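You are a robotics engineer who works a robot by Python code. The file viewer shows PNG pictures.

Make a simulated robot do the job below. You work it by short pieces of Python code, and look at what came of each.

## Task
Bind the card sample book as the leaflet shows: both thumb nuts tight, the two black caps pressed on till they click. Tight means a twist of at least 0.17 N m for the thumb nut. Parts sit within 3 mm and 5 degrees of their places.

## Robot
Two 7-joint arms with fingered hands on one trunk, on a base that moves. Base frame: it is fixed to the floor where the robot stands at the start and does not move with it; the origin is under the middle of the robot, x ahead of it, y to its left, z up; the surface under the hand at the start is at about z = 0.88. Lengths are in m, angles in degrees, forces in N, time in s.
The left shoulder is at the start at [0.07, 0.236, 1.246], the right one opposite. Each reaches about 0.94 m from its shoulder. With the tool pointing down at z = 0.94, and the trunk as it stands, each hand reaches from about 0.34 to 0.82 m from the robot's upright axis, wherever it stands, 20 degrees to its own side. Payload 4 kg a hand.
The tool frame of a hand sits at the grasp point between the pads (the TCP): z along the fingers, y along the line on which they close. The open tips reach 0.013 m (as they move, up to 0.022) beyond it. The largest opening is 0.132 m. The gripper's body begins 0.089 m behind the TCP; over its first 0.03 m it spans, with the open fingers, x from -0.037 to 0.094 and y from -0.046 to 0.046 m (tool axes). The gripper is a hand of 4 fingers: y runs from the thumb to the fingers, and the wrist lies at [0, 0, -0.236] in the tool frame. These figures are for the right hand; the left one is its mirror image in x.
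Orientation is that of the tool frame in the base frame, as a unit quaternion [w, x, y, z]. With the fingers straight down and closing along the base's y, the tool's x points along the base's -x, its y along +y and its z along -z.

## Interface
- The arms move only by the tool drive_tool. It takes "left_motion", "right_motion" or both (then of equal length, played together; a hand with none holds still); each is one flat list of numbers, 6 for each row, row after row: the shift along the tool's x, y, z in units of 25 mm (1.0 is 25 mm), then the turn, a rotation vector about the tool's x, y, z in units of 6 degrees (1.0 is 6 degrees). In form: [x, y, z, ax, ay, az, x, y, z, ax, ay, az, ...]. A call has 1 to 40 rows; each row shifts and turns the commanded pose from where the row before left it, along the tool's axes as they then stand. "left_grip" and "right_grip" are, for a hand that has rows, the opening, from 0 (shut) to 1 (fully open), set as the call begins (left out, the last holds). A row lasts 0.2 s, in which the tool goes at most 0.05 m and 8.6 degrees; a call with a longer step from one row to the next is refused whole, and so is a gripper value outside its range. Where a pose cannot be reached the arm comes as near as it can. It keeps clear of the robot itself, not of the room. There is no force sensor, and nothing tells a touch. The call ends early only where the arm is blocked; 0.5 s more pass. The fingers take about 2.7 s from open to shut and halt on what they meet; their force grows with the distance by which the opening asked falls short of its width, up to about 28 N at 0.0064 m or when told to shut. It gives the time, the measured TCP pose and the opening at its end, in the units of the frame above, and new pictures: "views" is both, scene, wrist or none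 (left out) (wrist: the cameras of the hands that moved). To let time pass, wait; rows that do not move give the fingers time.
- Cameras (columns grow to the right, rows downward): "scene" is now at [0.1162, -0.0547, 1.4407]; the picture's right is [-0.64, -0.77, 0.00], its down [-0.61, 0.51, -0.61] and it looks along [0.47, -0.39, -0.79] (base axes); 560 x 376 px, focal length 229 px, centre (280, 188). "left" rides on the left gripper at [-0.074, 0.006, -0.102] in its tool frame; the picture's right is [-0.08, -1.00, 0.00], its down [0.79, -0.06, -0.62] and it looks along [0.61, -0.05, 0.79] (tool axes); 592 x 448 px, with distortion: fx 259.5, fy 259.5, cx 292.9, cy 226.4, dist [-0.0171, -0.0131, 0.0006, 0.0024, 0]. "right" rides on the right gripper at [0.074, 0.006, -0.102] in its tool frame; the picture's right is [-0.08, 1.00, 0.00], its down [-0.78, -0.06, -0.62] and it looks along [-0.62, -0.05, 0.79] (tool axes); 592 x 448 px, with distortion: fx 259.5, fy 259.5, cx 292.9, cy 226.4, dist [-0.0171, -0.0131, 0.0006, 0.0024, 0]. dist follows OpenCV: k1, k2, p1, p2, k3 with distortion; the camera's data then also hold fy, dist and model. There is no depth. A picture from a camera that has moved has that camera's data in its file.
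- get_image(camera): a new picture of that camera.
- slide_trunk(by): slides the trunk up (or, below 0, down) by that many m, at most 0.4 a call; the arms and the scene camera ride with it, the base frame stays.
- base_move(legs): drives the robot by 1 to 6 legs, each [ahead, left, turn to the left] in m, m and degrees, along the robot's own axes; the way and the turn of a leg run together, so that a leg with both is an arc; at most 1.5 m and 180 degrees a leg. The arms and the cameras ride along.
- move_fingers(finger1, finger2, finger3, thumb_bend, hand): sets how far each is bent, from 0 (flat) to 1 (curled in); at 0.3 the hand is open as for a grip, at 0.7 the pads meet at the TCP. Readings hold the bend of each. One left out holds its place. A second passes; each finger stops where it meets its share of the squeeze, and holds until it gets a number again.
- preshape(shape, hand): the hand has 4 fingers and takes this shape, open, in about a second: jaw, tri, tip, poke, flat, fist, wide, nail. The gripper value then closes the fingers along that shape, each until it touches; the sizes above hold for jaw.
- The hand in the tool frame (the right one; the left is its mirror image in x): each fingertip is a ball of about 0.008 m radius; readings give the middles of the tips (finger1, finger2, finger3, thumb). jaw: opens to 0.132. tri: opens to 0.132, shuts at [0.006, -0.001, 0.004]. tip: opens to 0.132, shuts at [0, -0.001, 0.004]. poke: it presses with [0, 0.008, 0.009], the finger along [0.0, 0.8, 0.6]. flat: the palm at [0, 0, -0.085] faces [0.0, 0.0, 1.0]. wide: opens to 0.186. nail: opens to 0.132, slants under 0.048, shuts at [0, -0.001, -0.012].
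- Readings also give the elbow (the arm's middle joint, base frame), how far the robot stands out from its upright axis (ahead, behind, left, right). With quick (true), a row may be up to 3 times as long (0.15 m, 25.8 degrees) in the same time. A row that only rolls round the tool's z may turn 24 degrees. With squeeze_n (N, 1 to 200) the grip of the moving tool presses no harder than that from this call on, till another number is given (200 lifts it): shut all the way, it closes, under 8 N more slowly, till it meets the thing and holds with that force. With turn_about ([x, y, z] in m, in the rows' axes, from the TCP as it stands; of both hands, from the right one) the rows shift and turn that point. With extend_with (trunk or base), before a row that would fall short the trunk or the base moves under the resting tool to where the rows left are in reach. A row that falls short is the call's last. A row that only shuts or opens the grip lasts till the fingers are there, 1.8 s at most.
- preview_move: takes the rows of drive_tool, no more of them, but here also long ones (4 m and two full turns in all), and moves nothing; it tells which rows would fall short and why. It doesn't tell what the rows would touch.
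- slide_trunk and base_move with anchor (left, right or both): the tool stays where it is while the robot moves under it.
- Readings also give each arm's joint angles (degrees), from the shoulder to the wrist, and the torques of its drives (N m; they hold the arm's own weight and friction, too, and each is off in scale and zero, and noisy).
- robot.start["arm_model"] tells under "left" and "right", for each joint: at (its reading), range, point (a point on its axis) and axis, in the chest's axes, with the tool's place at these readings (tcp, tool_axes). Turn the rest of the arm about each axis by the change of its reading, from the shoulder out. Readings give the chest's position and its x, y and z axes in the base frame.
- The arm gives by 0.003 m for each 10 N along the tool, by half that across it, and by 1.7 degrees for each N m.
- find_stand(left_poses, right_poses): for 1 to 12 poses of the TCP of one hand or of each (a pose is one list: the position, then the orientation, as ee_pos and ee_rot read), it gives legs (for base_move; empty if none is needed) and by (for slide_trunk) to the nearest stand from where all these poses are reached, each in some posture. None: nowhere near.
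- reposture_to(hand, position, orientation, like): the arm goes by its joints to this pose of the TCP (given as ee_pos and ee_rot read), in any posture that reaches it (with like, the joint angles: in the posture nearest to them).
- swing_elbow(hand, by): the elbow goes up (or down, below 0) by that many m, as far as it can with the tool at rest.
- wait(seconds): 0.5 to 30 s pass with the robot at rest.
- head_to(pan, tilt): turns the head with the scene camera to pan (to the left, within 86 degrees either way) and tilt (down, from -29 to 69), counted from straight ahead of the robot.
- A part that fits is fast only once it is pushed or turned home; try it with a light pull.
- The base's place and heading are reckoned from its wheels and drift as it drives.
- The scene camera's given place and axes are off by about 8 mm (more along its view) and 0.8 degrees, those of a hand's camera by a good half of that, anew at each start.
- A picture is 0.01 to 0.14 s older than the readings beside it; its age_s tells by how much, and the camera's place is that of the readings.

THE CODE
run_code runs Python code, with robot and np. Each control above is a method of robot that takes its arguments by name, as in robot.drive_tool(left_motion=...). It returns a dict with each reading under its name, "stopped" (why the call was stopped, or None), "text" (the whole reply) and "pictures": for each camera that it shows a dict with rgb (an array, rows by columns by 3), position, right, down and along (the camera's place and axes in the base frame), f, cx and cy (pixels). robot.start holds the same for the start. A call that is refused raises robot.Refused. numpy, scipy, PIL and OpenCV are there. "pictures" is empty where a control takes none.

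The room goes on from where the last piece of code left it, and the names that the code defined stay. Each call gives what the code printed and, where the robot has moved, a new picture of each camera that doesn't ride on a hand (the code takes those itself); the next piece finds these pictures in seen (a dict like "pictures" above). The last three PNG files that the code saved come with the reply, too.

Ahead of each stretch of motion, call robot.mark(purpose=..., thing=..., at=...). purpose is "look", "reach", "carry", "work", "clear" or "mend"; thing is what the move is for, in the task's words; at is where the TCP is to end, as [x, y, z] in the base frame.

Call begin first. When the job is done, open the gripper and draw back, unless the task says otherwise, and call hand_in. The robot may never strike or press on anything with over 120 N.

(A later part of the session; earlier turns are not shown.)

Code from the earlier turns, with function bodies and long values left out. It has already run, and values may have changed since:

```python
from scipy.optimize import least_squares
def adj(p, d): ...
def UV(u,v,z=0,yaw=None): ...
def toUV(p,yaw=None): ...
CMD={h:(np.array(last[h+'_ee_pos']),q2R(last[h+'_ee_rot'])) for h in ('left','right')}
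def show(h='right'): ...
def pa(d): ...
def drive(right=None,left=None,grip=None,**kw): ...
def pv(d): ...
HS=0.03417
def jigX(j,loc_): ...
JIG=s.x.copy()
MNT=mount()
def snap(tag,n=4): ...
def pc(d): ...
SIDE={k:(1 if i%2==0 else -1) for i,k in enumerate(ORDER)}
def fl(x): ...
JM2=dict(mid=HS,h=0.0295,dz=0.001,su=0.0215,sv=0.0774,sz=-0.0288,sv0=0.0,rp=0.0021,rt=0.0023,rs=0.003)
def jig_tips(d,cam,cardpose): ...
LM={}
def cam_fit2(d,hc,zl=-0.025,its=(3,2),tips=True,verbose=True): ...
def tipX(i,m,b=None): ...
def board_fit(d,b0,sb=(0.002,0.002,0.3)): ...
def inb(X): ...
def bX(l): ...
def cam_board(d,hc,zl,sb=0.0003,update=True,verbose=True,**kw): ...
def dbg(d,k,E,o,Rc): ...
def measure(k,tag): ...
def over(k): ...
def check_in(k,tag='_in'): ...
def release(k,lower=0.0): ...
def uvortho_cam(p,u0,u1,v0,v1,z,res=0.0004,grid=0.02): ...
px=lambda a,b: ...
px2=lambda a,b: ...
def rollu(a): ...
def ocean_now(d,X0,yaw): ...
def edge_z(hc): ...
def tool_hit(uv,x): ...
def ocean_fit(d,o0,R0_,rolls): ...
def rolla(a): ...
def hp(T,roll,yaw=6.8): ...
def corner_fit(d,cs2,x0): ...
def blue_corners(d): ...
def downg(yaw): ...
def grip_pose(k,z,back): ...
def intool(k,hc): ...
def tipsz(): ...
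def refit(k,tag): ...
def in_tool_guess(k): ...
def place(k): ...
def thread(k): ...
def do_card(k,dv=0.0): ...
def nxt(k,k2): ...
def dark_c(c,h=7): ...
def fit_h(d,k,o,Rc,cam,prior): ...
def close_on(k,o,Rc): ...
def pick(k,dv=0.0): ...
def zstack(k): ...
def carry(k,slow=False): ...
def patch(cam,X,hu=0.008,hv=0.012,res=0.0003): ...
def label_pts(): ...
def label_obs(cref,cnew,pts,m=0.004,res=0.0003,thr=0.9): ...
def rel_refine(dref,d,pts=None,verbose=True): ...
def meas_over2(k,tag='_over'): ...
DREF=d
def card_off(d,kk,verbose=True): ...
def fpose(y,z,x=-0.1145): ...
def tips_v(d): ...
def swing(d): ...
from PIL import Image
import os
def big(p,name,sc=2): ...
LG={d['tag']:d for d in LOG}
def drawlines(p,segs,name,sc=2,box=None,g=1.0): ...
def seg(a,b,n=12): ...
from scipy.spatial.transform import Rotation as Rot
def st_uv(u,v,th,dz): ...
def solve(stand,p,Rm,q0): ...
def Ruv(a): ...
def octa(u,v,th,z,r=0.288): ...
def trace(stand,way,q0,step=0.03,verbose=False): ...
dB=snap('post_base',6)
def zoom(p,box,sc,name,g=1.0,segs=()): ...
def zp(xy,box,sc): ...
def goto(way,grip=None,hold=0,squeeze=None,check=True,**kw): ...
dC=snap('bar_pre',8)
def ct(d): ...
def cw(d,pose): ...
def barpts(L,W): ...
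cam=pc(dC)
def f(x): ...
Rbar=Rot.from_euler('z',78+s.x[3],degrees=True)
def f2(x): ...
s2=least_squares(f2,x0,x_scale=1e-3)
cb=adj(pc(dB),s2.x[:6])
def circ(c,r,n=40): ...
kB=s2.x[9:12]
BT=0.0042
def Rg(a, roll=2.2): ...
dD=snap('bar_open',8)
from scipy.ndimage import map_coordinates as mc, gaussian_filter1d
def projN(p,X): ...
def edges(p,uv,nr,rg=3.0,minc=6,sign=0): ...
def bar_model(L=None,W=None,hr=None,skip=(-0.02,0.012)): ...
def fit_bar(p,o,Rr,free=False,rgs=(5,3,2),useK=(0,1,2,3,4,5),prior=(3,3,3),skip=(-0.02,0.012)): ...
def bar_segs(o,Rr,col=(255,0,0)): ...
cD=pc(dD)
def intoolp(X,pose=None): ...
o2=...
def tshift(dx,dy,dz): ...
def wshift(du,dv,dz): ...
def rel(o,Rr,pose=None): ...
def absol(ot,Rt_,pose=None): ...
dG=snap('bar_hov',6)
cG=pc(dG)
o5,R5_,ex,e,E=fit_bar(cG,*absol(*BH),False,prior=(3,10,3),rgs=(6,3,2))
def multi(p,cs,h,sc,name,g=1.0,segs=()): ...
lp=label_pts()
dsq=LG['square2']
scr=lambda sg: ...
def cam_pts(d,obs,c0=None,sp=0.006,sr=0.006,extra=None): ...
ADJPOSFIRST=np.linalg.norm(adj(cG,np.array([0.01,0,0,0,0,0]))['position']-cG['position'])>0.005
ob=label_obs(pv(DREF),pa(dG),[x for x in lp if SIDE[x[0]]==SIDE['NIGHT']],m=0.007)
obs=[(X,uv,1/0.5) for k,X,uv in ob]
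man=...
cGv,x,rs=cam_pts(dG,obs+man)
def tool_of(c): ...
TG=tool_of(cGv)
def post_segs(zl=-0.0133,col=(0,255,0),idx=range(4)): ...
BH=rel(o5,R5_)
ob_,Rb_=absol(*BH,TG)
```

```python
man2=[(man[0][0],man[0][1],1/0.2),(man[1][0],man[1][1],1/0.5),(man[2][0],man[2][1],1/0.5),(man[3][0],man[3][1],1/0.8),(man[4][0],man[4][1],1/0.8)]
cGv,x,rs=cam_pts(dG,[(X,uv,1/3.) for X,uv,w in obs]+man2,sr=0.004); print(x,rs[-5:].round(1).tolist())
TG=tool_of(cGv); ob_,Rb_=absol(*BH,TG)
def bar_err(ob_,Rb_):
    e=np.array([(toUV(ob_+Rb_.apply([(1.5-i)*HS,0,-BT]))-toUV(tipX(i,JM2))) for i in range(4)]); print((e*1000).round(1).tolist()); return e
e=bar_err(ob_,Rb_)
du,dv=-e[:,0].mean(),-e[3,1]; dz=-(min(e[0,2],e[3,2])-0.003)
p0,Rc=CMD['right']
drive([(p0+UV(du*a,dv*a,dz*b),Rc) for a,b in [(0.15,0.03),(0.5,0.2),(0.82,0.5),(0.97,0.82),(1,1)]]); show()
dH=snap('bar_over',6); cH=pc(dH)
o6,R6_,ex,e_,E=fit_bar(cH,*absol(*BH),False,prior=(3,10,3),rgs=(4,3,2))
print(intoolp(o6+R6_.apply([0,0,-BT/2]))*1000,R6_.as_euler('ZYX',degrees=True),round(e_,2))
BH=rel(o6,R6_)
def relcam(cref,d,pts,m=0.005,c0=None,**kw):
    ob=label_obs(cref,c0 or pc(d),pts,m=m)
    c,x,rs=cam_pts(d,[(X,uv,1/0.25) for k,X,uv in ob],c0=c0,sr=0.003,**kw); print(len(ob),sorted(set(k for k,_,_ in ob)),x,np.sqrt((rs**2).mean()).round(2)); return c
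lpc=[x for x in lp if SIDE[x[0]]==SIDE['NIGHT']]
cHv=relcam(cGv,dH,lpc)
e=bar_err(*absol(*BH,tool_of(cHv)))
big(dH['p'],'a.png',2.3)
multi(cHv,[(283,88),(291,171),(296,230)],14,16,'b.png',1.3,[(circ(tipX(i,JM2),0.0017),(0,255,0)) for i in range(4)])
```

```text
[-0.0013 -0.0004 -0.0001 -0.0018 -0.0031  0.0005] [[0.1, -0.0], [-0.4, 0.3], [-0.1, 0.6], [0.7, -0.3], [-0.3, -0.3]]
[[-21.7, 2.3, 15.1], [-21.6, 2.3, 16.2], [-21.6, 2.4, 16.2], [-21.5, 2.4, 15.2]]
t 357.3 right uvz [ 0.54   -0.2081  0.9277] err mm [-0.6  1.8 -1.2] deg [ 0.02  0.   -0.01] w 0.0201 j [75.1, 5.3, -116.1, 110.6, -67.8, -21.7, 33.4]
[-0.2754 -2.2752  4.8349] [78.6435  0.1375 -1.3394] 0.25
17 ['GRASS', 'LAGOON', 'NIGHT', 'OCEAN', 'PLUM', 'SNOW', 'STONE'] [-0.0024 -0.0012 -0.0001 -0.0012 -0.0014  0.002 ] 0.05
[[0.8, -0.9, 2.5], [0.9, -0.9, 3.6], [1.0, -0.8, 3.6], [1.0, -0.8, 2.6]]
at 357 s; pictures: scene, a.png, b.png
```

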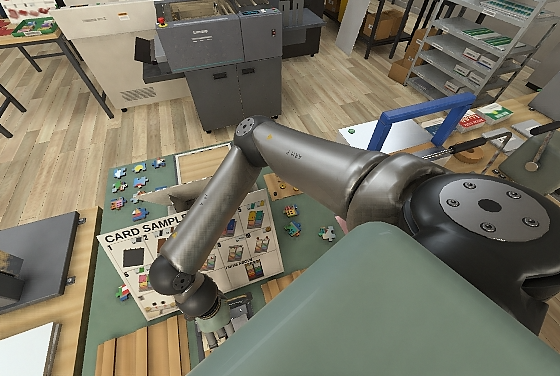

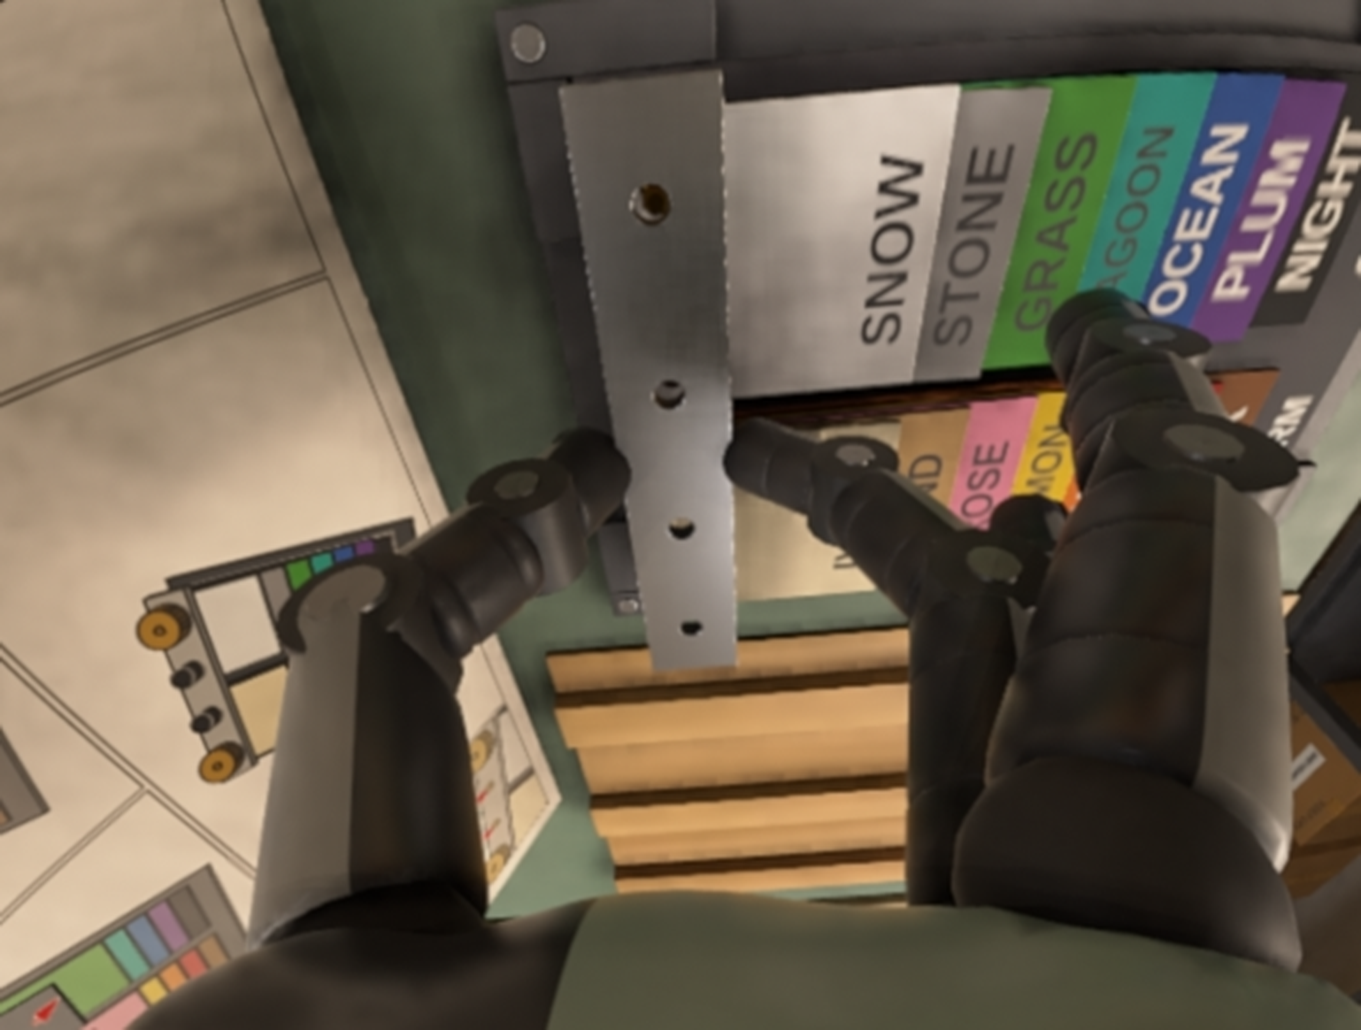

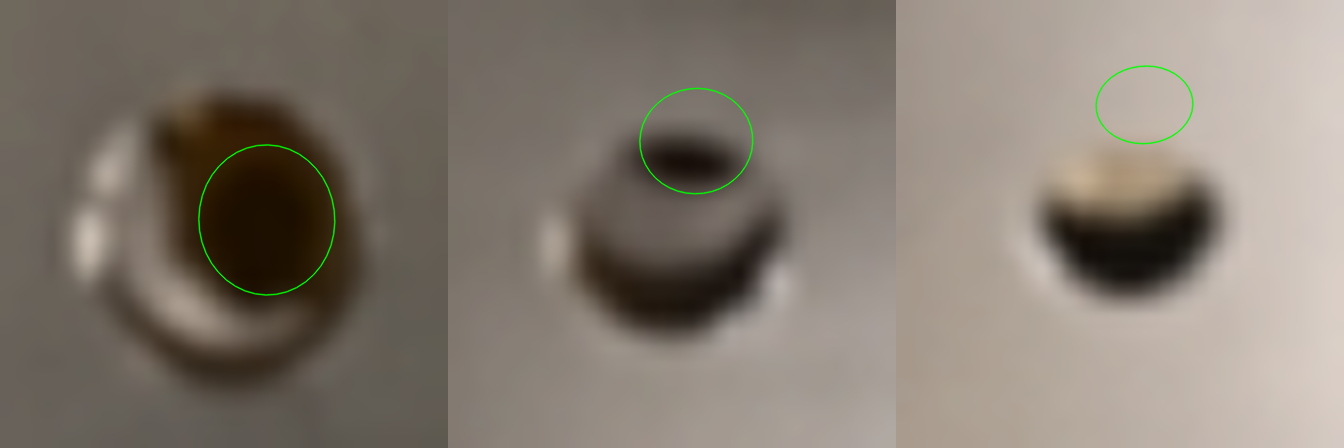

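```python
def bar_check(tag):
    global BH
    d=snap(tag,5); c=pc(d)
    o,Rr,ex,e_,E=fit_bar(c,*absol(*BH),False,prior=(3,10,3),rgs=(5,3,2))
    print('in tool',(intoolp(o+Rr.apply([0,0,-BT/2]))*1000).round(1),Rr.as_euler('ZYX',degrees=True).round(1),round(e_,2))
    BH=rel(o,Rr); cv=relcam(cGv,d,lpc); e=bar_err(*absol(*BH,tool_of(cv)))
    multi(cv,[(283,88),(291,171),(296,230)],14,16,'b.png',1.3,[(circ(tipX(i,JM2),0.0017),(0,255,0)) for i in range(4)])
    return d,cv,e
drive([wshift(-0.0007,0.00065,-0.001)]); show()
dI,cIv,e=bar_check('bar_over2')
```

```text
t 357.8 right uvz [ 0.5374 -0.2087  0.9273] err mm [-2.4  0.5 -0.6] deg [ 0.02  0.   -0.01] w 0.0201 j [75.0, 5.1, -116.1, 110.4, -67.8, -21.8, 33.5]
in tool [-0.3 -2.4  4.7] [78.7 -0.1 -7.1] 0.29
17 ['GRASS', 'LAGOON', 'NIGHT', 'OCEAN', 'PLUM', 'SNOW', 'STONE'] [-0.0024 -0.0016 -0.0001 -0.0012 -0.0015  0.0017] 0.05
[[0.3, -0.4, 1.6], [0.4, -0.4, 2.5], [0.5, -0.3, 2.4], [0.6, -0.3, 1.2]]
at 358 s; pictures: scene, b.png
```

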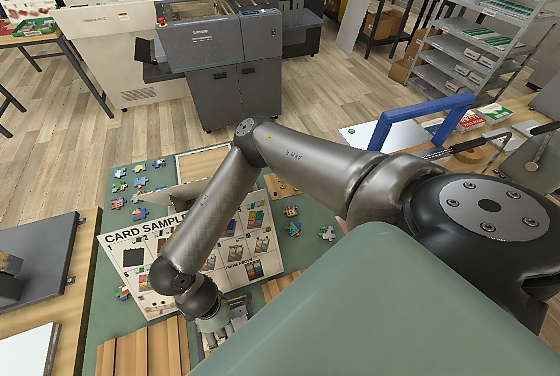

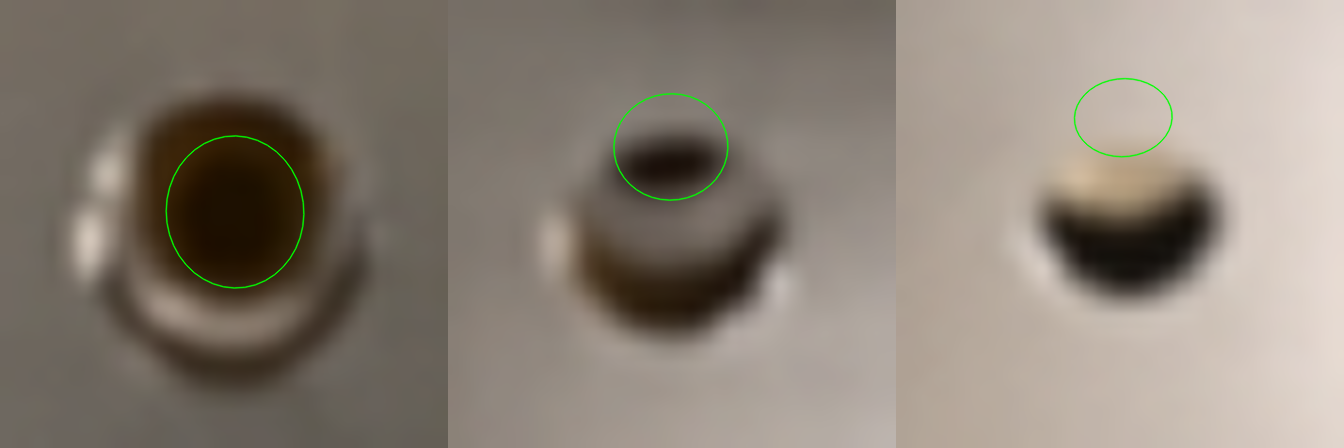

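```python
p0,Rc=CMD['right']
drive([(p0+UV(0,0.0001,-z),Rc) for z in (0.001,0.0025,0.0045,0.0065)]); show()
BH=rel(o6,R6_,(p0-UV(-0.0007,0.00065,-0.001),Rc))
dI,cIv,e=bar_check('bar_in'); big(dI['p'],'a.png',2.3)
```

```text
t 359.2 right uvz [ 0.5387 -0.2088  0.9211] err mm [-1.2  0.4 -0.3] deg [ 0.02  0.   -0.01] w 0.0201 j [74.3, 5.1, -116.6, 109.4, -67.1, -22.3, 32.5]
in tool [-0.3 -2.2  4.7] [78.7  0.3 -0.3] 0.22
4 ['SNOW', 'STONE'] [-0.0025 -0.002   0.0008  0.     -0.     -0.0003] 0.01
[[-0.3, -0.4, -6.4], [-0.1, -0.4, -5.1], [0.1, -0.3, -5.0], [0.3, -0.3, -5.9]]
at 359 s; pictures: scene, b.png, a.png
```

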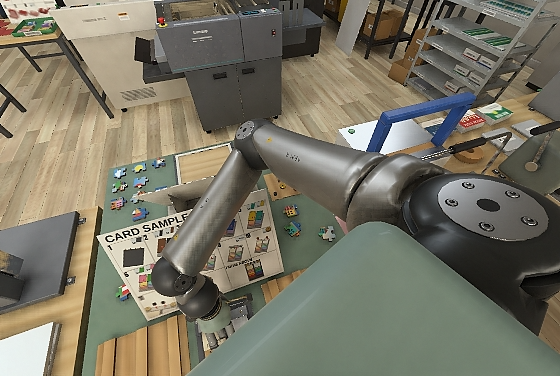

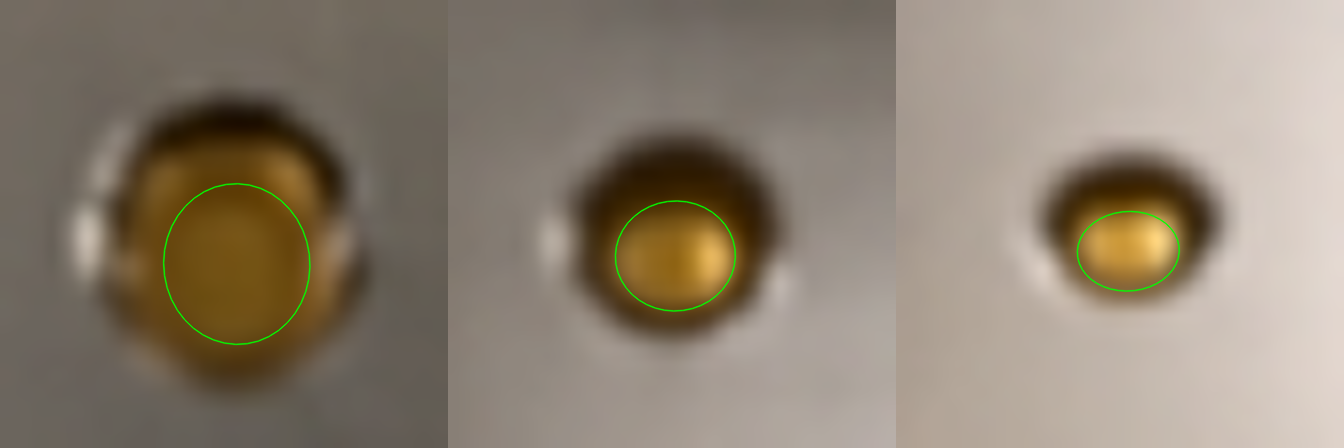

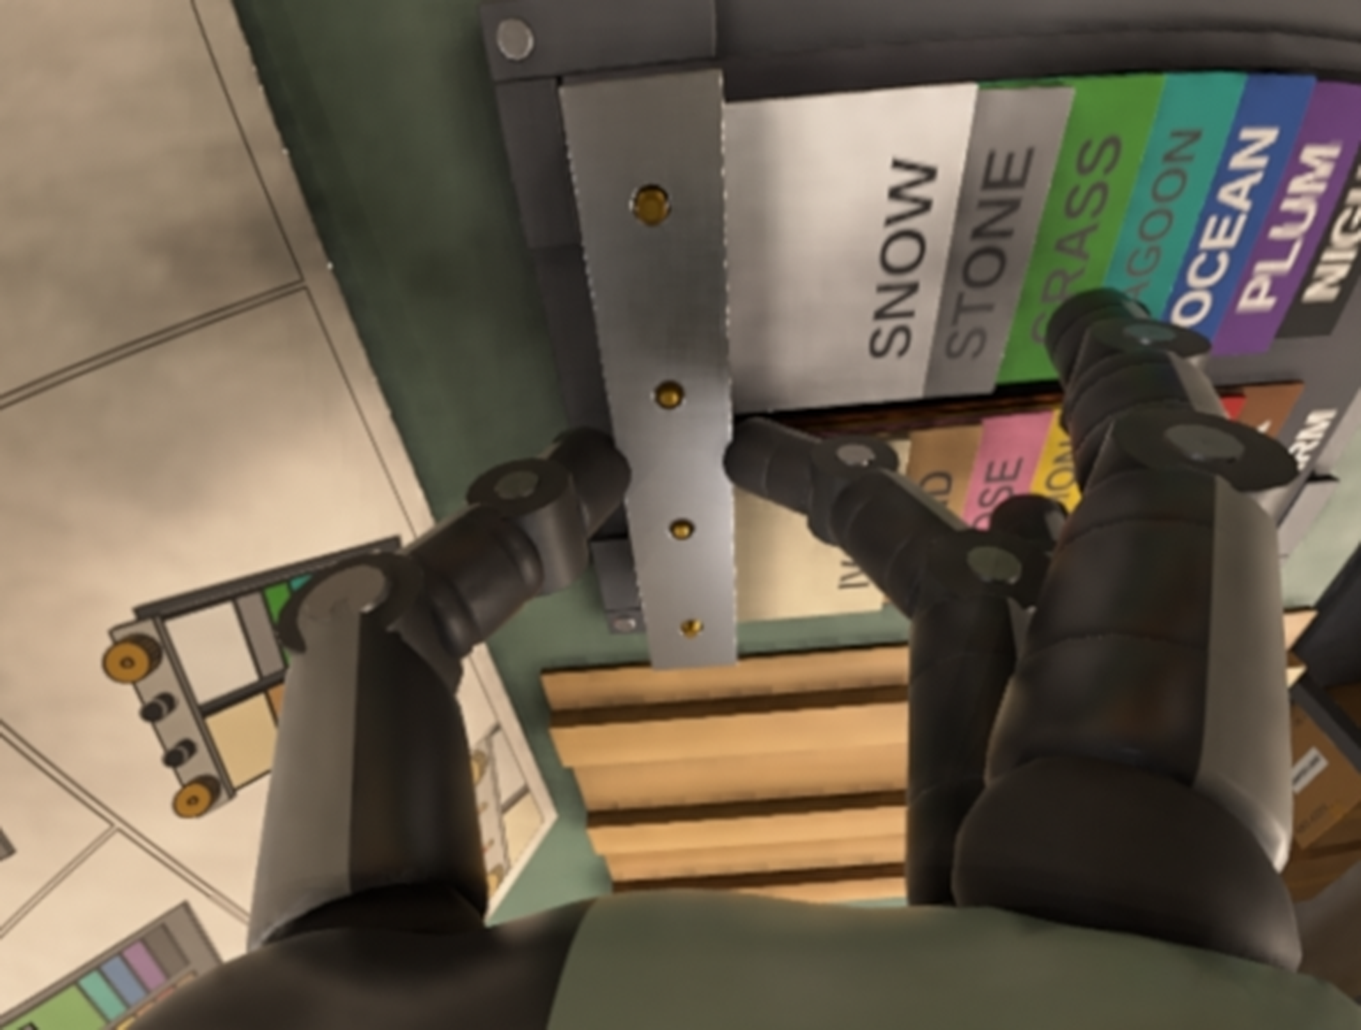

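```python
p0,Rc=CMD['right']
drive([(p0+UV(0,0.0002,-z),Rc) for z in (0.002,0.004,0.005)])
robot.mark(purpose='clear',thing='clamp bar',at=[float(x) for x in p0+[0,0,0.025]])
drive([CMD['right']],None,0.036/0.132)
p0,Rc=CMD['right']
drive([(p0+UV(0,0,z),Rc) for z in (0.004,0.013,0.022,0.026)]); show()
dJ=snap('bar_rel',8); big(dJ['p'],'a.png',2.3)
cJv=relcam(cGv,dJ,lpc)
oj=(tipX(1,JM2)+tipX(2,JM2))/2+[0,0,-0.009]
oJ,RJ,ex,e_,E=fit_bar(cJv,oj,Rot.from_euler('z',78.4,degrees=True),False,prior=(0.5,3,3),rgs=(6,3,2)); print(RJ.as_euler('ZYX',degrees=True),e_)
e=bar_err(oJ,RJ)
zoom(cJv,(200,15,400,300),4.5,'b.png',1.3,bar_segs(oJ,RJ)+[(circ(tipX(i,JM2),0.0017),(0,255,0)) for i in range(4)])
```

```text
t 363.1 right uvz [ 0.5407 -0.2083  0.9427] err mm [0.8 0.6 0.3] deg [ 0.09  0.09 -0.01] w 0.0356 j [76.3, 5.6, -114.6, 112.4, -69.5, -20.7, 35.0]
20 ['GRASS', 'LAGOON', 'NIGHT', 'OCEAN', 'PLUM', 'SNOW', 'STONE'] [-0.0026  0.0002 -0.0012  0.0007 -0.0048 -0.0046] 0.13
[78.5415 -0.0273 -0.1919] 0.290904364316264
[[-0.4, -0.1, -13.3], [-0.3, -0.1, -12.2], [-0.2, 0.0, -12.3], [-0.1, 0.0, -13.3]]
at 363 s; pictures: scene, a.png, b.png
```

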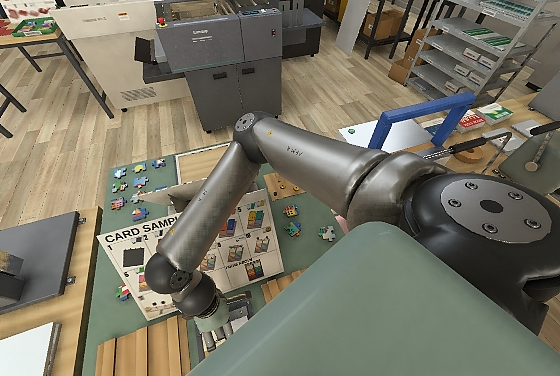

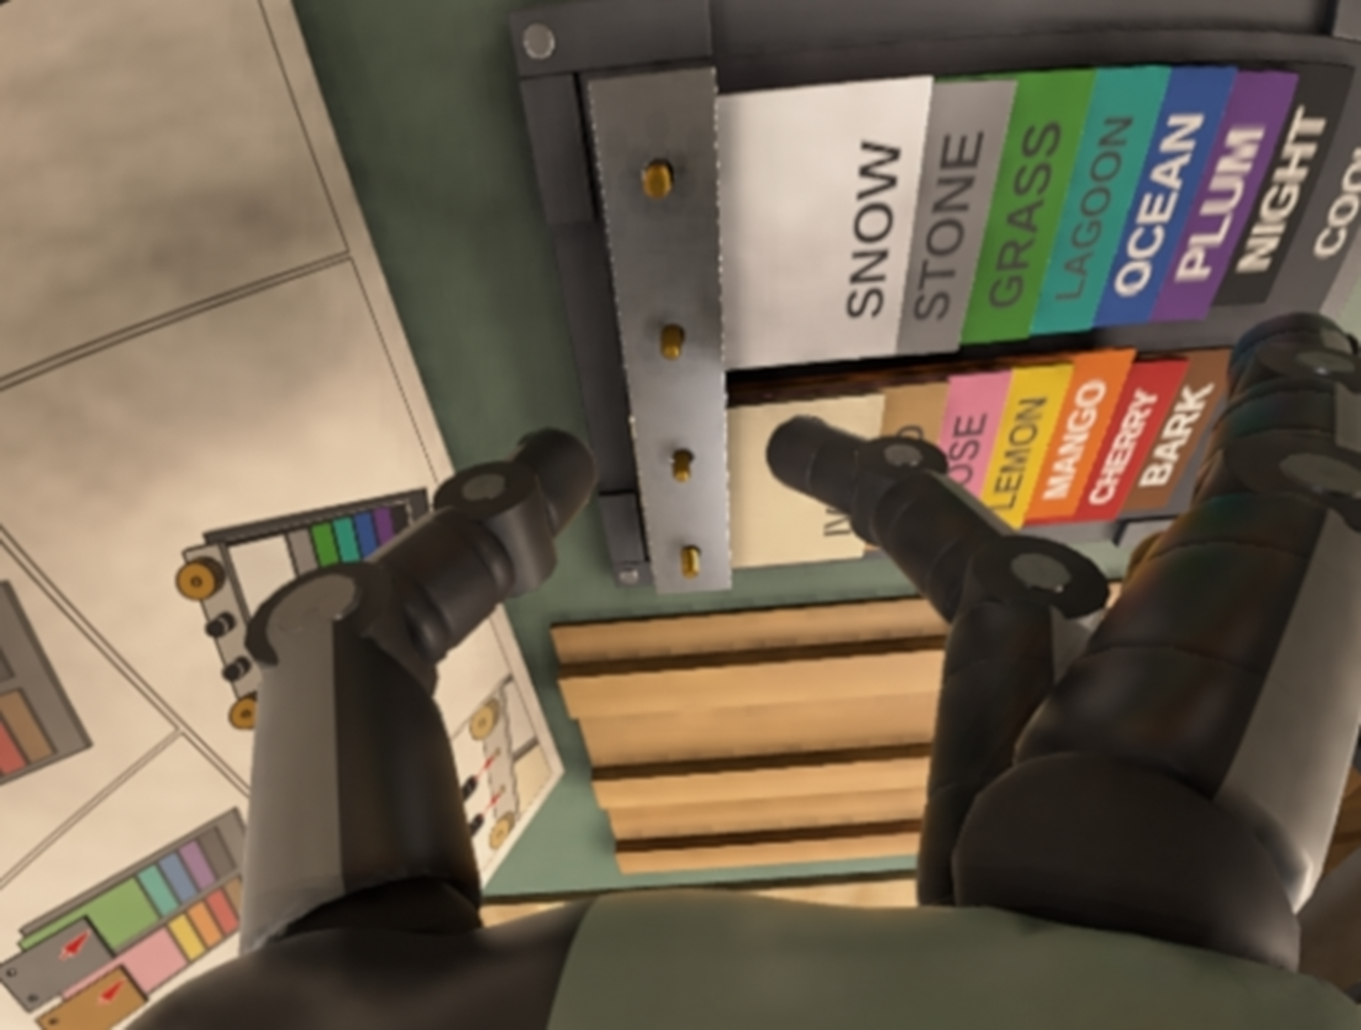

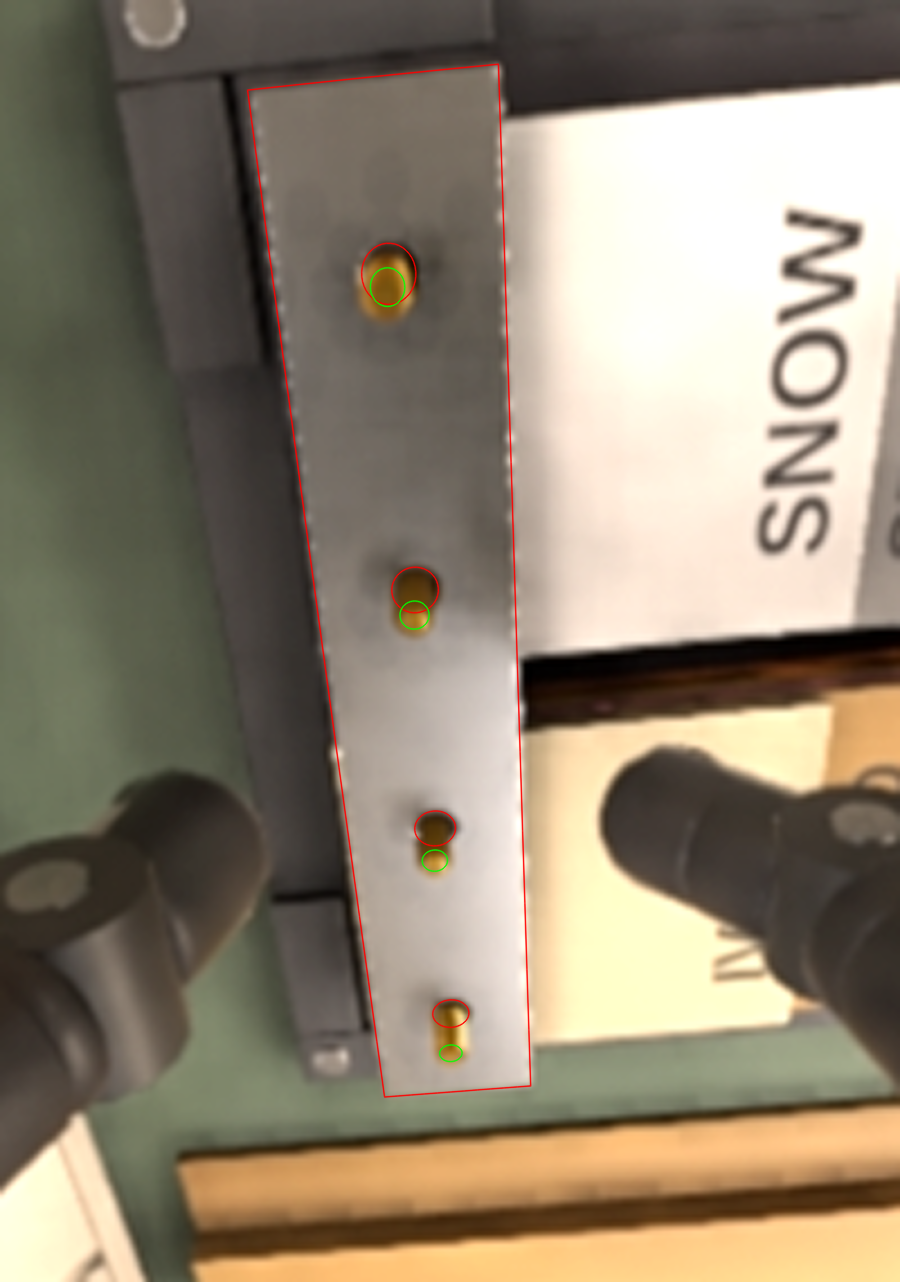

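```python
NB=s2.x[6:9].copy(); print(toUV(NB))
ZB=0.8826
Rn=Rg(95,2.0)
GC=np.array([0,-0.0012,0.0042])   # middle between the two ball centres, tool frame
Tn=np.array([NB[0],NB[1],ZB+0.0113])-Rn.apply(GC)
robot.mark(purpose='reach',thing='thumb nut',at=[float(x) for x in Tn])
Rc=CMD['right'][1]
way=[(UV(0.545,-0.30,0.952),Rc),(UV(0.575,-0.42,0.952),Rc),(UV(0.66,-0.535,0.952),Rn),(UV(0.87,-0.575,0.945),Rn),(Tn+[0,0,0.014],Rn)]
goto(way,rad=0.05,vmax=0.042,acc=0.012)
dK=snap('nutB_pre',8); big(dK['p'],'a.png',2.3); cK=pc(dK)
zoom(cK,(220,120,370,240),8,'b.png',1.3,[(circ(NB,0.012),(255,0,0))])
```

```text
[ 0.9115 -0.5786  0.8948]
t 367.2 right uvz [ 0.9108 -0.5765  0.9104] err mm [ 0.3  2.1 -1.7] deg [-0.13  0.09  0.35] w 0.0356 j [80.3, 53.1, -119.2, 71.8, -54.4, 6.3, -53.5]
at 367 s; pictures: scene, a.png, b.png
```

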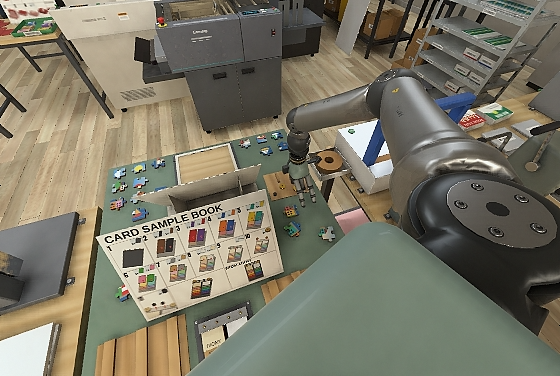

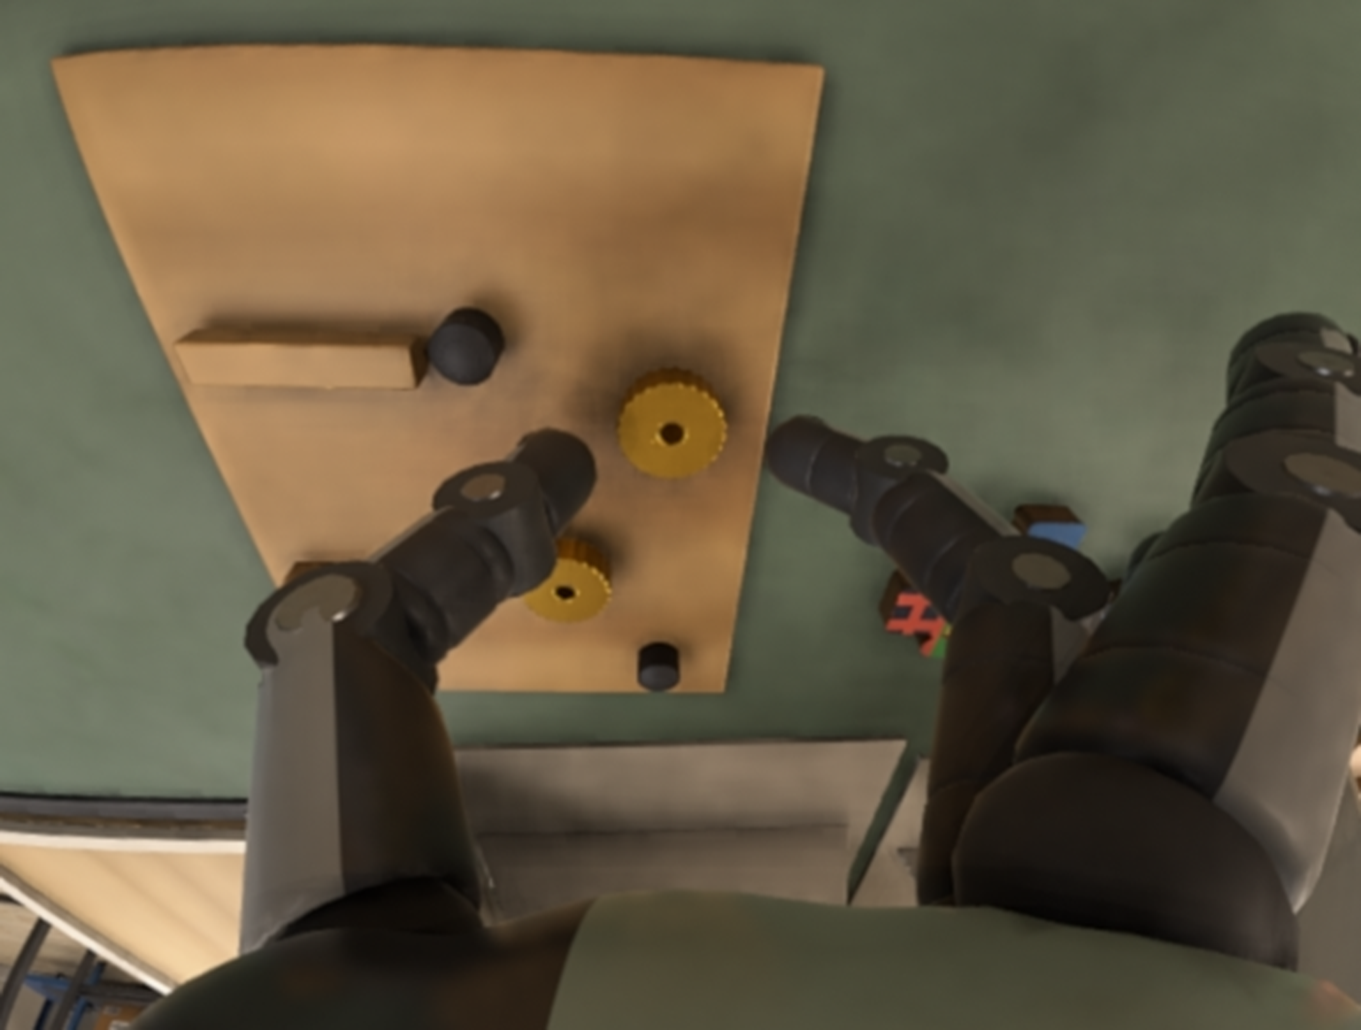

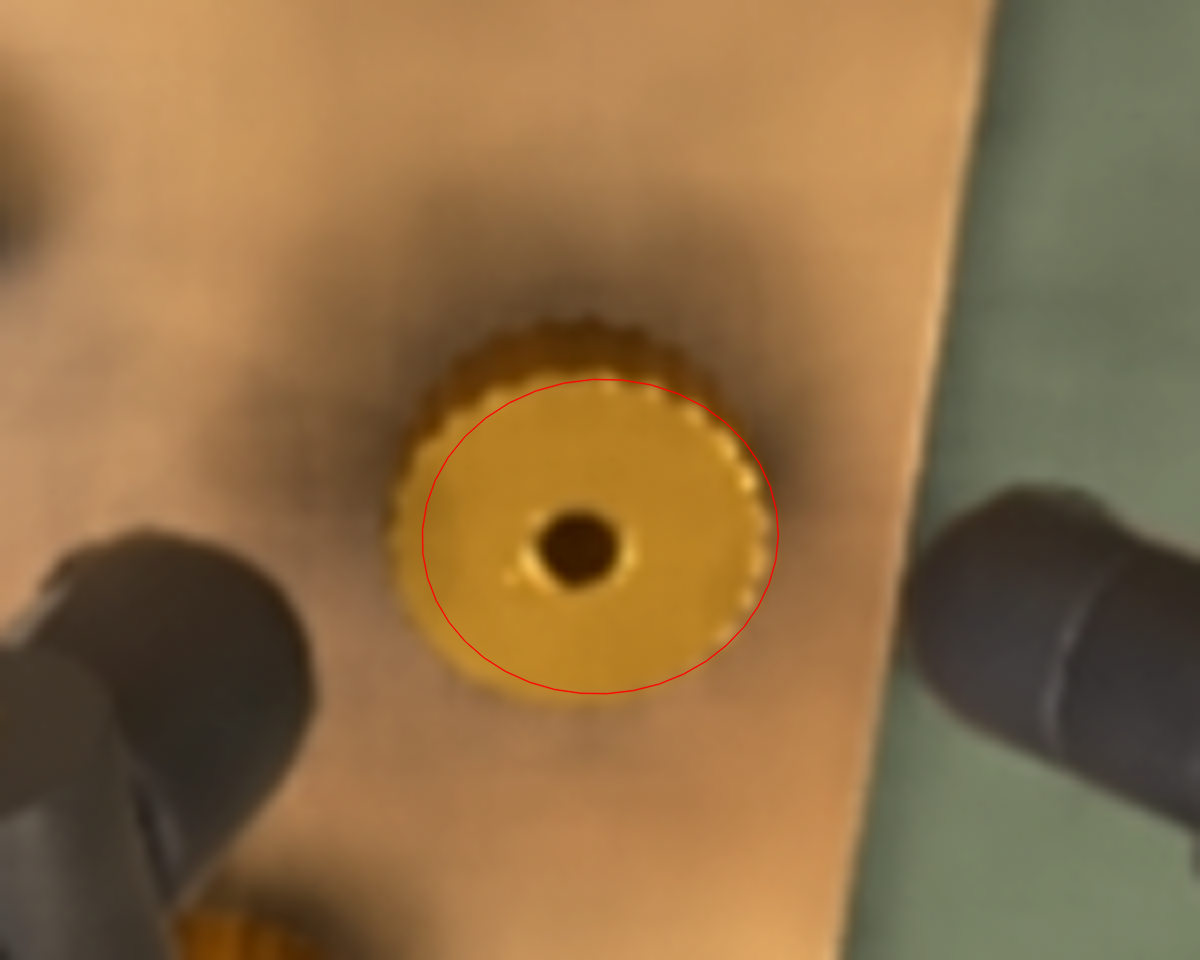

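```python
# parts-board model, in table axes. params:
PN=['bu','bv','bz','byaw','bl','bw','nBu','nBv','nAu','nAv','nz','nr','nt','nh','cBu','cBv','cAu','cAv','cz','cr','ou','ov','oz','oyaw']
PM=dict(bu=0.9595,bv=-0.559,bz=0.8826,byaw=-1.5,bl=0.174,bw=0.146,nBu=0.9115,nBv=-0.5786,nAu=0.942,nAv=-0.529,nz=0.8948,nr=0.0123,nt=0.0075,nh=0.0026,cBu=0.9557,cBv=-0.597,cAu=0.916,cAv=-0.488,cz=0.8924,cr=0.007,ou=0.995,ov=-0.5586,oz=0.8971,oyaw=75.65)
RU=Rot.from_euler('z',-12,degrees=True)
def pcurves(M,cpos,keys):
    P=[];N=[];K=[]
    def add(p,n,k):
        if k in keys: P.append(p);N.append(n);K.extend([k]*len(p))
    Rb_=Rot.from_euler('z',-12+M['byaw'],degrees=True); c=UV(M['bu'],M['bv'],M['bz']); t=np.linspace(-0.48,0.48,24); z0=np.zeros(24)
    for sg,k in((-1,'e_near'),(1,'e_far')): add(c+Rb_.apply(np.c_[z0+sg*M['bw']/2,t*M['bl'],z0]),Rb_.apply(np.c_[z0+sg,z0,z0]),k)
    for sg,k in((-1,'e_right'),(1,'e_left')): add(c+Rb_.apply(np.c_[t*M['bw'],z0+sg*M['bl']/2,z0]),Rb_.apply(np.c_[z0,z0+sg,z0]),k)
    def arc(c,r,a0,a1,n,k):
        a=np.arctan2(*(cpos-c)[[1,0]]*1.0)+np.radians(np.linspace(a0,a1,n)); nn=np.c_[np.cos(a),np.sin(a),0*a]; add(c+r*nn,nn,k)
    for s_ in 'AB':
        c=UV(M['n%su'%s_],M['n%sv'%s_],M['nz'])
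        arc(c,M['nr'],-180,170,36,'n'+s_); arc(c,M['nh'],-180,150,12,'h'+s_); arc(c-[0,0,M['nt']],M['nr'],-55,55,14,'nb'+s_)
        c=UV(M['c%su'%s_],M['c%sv'%s_],M['cz'])
        arc(c,M['cr'],100,260,14,'c'+s_); arc(np.r_[c[:2],M['bz']],M['cr'],-70,70,12,'cb'+s_)
    Pb,Nb,Kb=bar_model(); Rr=Rot.from_euler('z',M['oyaw'],degrees=True)
    add(UV(M['ou'],M['ov'],M['oz'])+Rr.apply(Pb),Rr.apply(Nb),'bar')
    return np.vstack(P),np.vstack(N),np.array(K)
def img_normals(c,P,N):
    uv=projN(c,P); t=projN(c,P+1e-4*np.cross([0,0,1],N))-uv; nr=np.c_[t[:,1],-t[:,0]]; nr/=np.linalg.norm(nr,axis=1)[:,None]
    nr*=np.sign(((projN(c,P+1e-4*N)-uv)*nr).sum(1))[:,None]; return uv,nr
def dark_mask(c,uv,nr):   # true where a finger (dark, grey) lies on either side
    im=np.asarray(c['rgb'],float); bad=np.zeros(len(uv),bool)
    for s_ in(-4,4):
        q=uv+s_*nr; v=np.stack([mc(im[...,k],[q[:,1],q[:,0]],order=1,mode='nearest') for k in range(3)],-1)
        bad|=(v.max(1)-v.min(1)<14)
    return bad
def pobs(c,M,keys,rg):
    P,N,K=pcurves(M,c['position'],keys); uv,nr=img_normals(c,P,N); E,ok=edges(c,uv,nr,rg,minc=5)
    isb=np.array([k.startswith('e_') or k.startswith('n') for k in K]); ok&=~(isb&dark_mask(c,uv,nr))
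    return E,nr,ok,K
ALL=['e_near','e_far','e_right','e_left','nA','hA','nbA','nB','hB','nbB','cA','cbA','cB','cbB','bar']
VW=[(dB,['e_near','e_right','e_left','nA','hA','nbA','nB','hB','nbB','cA','cbA','cB','cbB','bar'],cb),
    (dC,['e_near','e_far','e_left','nB','hB','nbB','cB','cbB','bar'],cam),
    (dD,['e_near','e_far','e_left','nB','hB','nbB','cB','cbB','bar'],None),
    (dK,['e_near','e_far','e_right','e_left','nA','hA','nB','hB','nbB','cA','cbA','cB','cbB'],None)]
o2,R2_,_,_,_=fit_bar(cD,o2,Rbar,False,prior=(0.3,0.3,3))
cDi=adj(cD,np.r_[UV(0.995,-0.5586,0.8971)-o2,0,0,0])
cKi,x,rs=cam_pts(dK,[(NB,zp((579,549),(220,120),8),3),(kB,np.array([464,350])/2.3,1),(UV(0.942,-0.529,0.8948),np.array([565,592])/2.3,0.5)],c0=cK); print(x,rs.round(1))
CAMS=[cb,cam,cDi,cKi]
def pshow(c,M,keys,name,sc=2.3,box=None):
    P,N,K=pcurves(M,c['position'],keys); zoom(c,box,sc,name,1.2,[(P[K==k],(255,0,0)) for k in set(K) if k!='bar'])
pshow(cKi,PM,VW[3][1],'a.png'); pshow(cb,PM,VW[0][1],'b.png',6,(0,60,180,250))
```

```text
[ 0.0014 -0.0008  0.0038  0.0005  0.0001 -0.0011] [[ 0.  -0.1]
 [-0.1  0.8]
 [-1.9 -0.6]]
at 367 s; pictures: a.png, b.png
```

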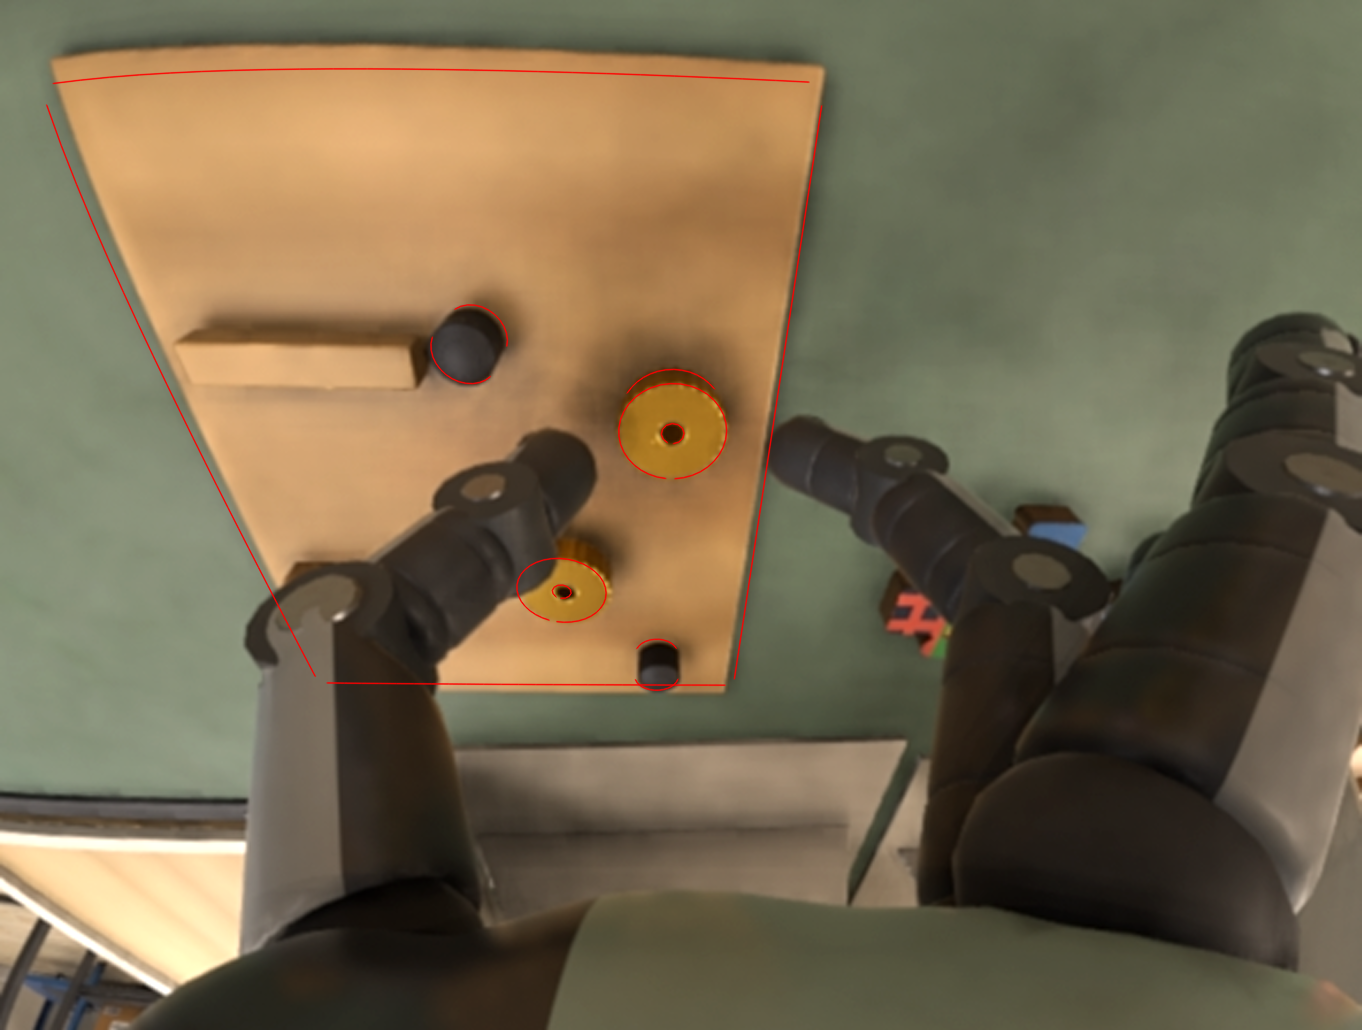

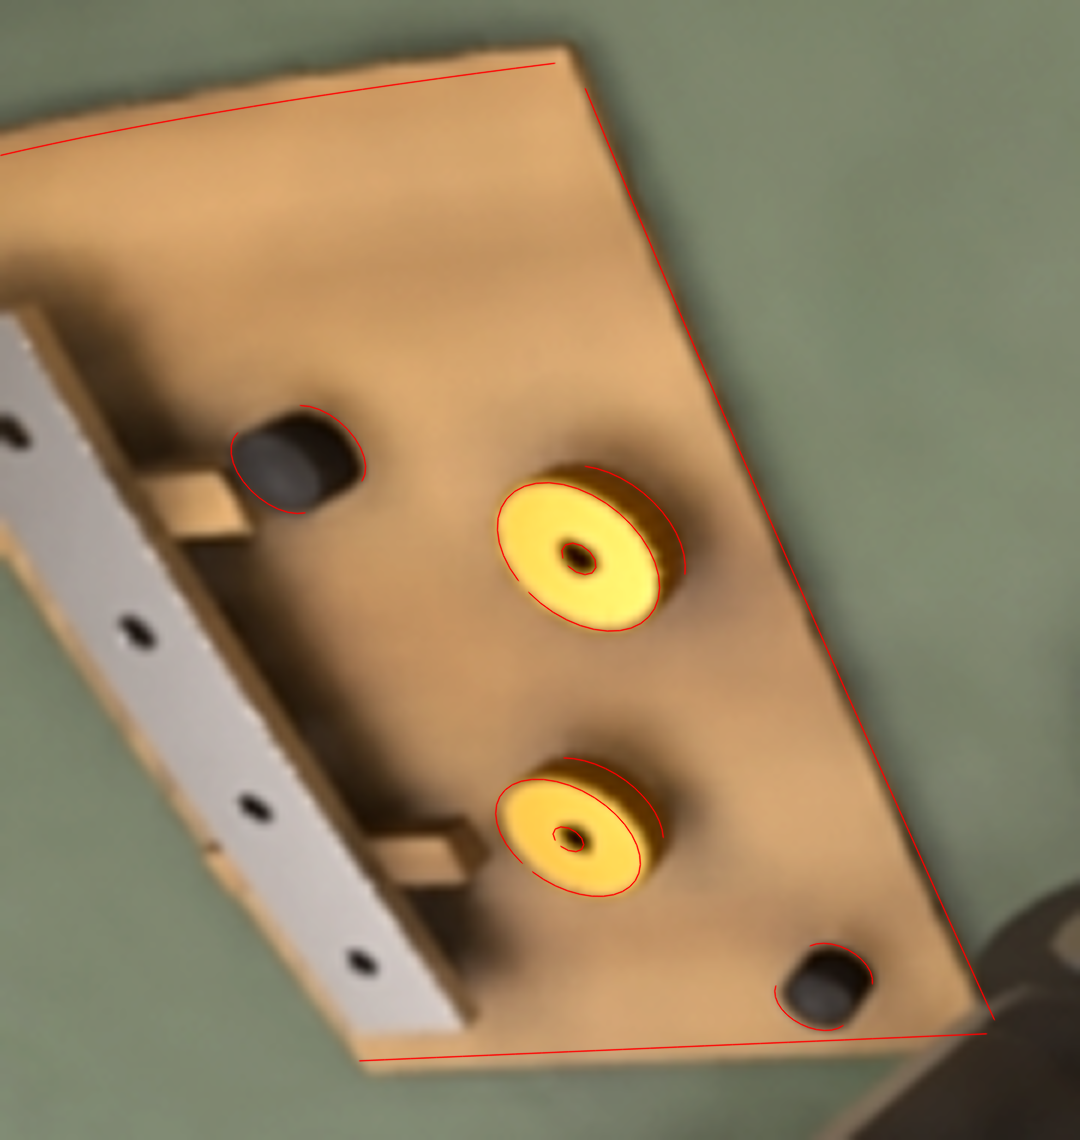

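```python
PM.update(bl=0.181,bw=0.143,bu=0.9595,bv=-0.559,byaw=-0.5,nAu=0.941,cAu=0.9155,cAv=-0.4885)
PRI=[pc(v[0]) for v in VW]
def cdiff(c,c0):
    M=np.c_[c['right'],c['down'],c['along']]; M0=np.c_[c0['right'],c0['down'],c0['along']]
    return np.r_[c['position']-c0['position'],Rot.from_matrix(M@M0.T).as_rotvec()]
for rg in (7,5,3,2,2):
    OBS=[pobs(c,PM,v[1],rg if rg<=3 else rg) for c,v in zip(CAMS,VW)]
    if rg>3:
        O3=[pobs(c,PM,v[1],3) for c,v in zip(CAMS,VW)]
        for o_,o3 in zip(OBS,O3):
            m=np.array([not k.startswith('e_') for k in o_[3]]); o_[0][m]=o3[0][m]; o_[2][m]=o3[2][m]
    x0=np.array([PM[k] for k in PN]); cp=[c['position'].copy() for c in CAMS]
    def f(x):
        M=dict(zip(PN,x0+x[:len(PN)])); r=[]
        for i,(c,v,(E,nr,ok,K)) in enumerate(zip(CAMS,VW,OBS)):
            c2=adj(c,x[len(PN)+6*i:len(PN)+6*i+6]); P,N,K=pcurves(M,cp[i],v[1])
            r.append(((projN(c2,P)-E)*nr).sum(1)[ok]); dd=cdiff(c2,PRI[i]); r.append(dd[:3]/(0.004 if i==0 else 0.002)*0.3); r.append(dd[3:]/0.005*0.3)
        return np.concatenate(r)
    sc_=np.array([1 if 'yaw' in k else 1e-3 for k in PN]+[1e-3]*(6*len(CAMS)))
    so=least_squares(f,np.zeros(len(sc_)),x_scale=sc_,loss='soft_l1',f_scale=0.3,max_nfev=15)
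    PM=dict(zip(PN,x0+so.x[:len(PN)])); CAMS=[adj(c,so.x[len(PN)+6*i:len(PN)+6*i+6]) for i,c in enumerate(CAMS)]
    print(rg,np.median(np.abs(so.fun)).round(3))
print({k:round(float(v),4) for k,v in PM.items()})
for c,c0 in zip(CAMS,PRI): print(cdiff(c,c0))
print('nut top above board',PM['nz']-PM['bz'],'cap',PM['cz']-PM['bz'],'bar',PM['oz']-PM['bz'])
pshow(CAMS[3],PM,VW[3][1],'a.png'); pshow(CAMS[0],PM,VW[0][1],'b.png',6,(0,60,180,250))
TK=tool_of(CAMS[3]); print('nut top in tool',intoolp(UV(PM['nBu'],PM['nBv'],PM['nz']),TK)*1000)
```

```text
7 0.236
5 0.193
3 0.178
2 0.173
2 0.17
{'bu': 0.9584, 'bv': -0.5598, 'bz': 0.8846, 'byaw': -2.2921, 'bl': 0.1798, 'bw': 0.1399, 'nBu': 0.9117, 'nBv': -0.5796, 'nAu': 0.9409, 'nAv': -0.5299, 'nz': 0.8964, 'nr': 0.0121, 'nt': 0.0086, 'nh': 0.0027, 'cBu': 0.9558, 'cBv': -0.5975, 'cAu': 0.9155, 'cAv': -0.4883, 'cz': 0.8944, 'cr': 0.0069, 'ou': 0.9953, 'ov': -0.5595, 'oz': 0.898, 'oyaw': 75.704}
[ 0.0001 -0.0018  0.0023  0.0065  0.0092 -0.002 ]
[ 0.0019 -0.0016  0.001   0.0035  0.0117  0.0021]
[-0.0006  0.0009  0.0003  0.0016  0.0053  0.0002]
[-0.0009  0.0009 -0.003   0.0041  0.0021 -0.0005]
nut top above board 0.011856955540168967 cap 0.009814976965697442 bar 0.013393970267970068
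nut top in tool [ 2.3191 -2.9035 12.8785]
at 367 s; pictures: a.png, b.png
```

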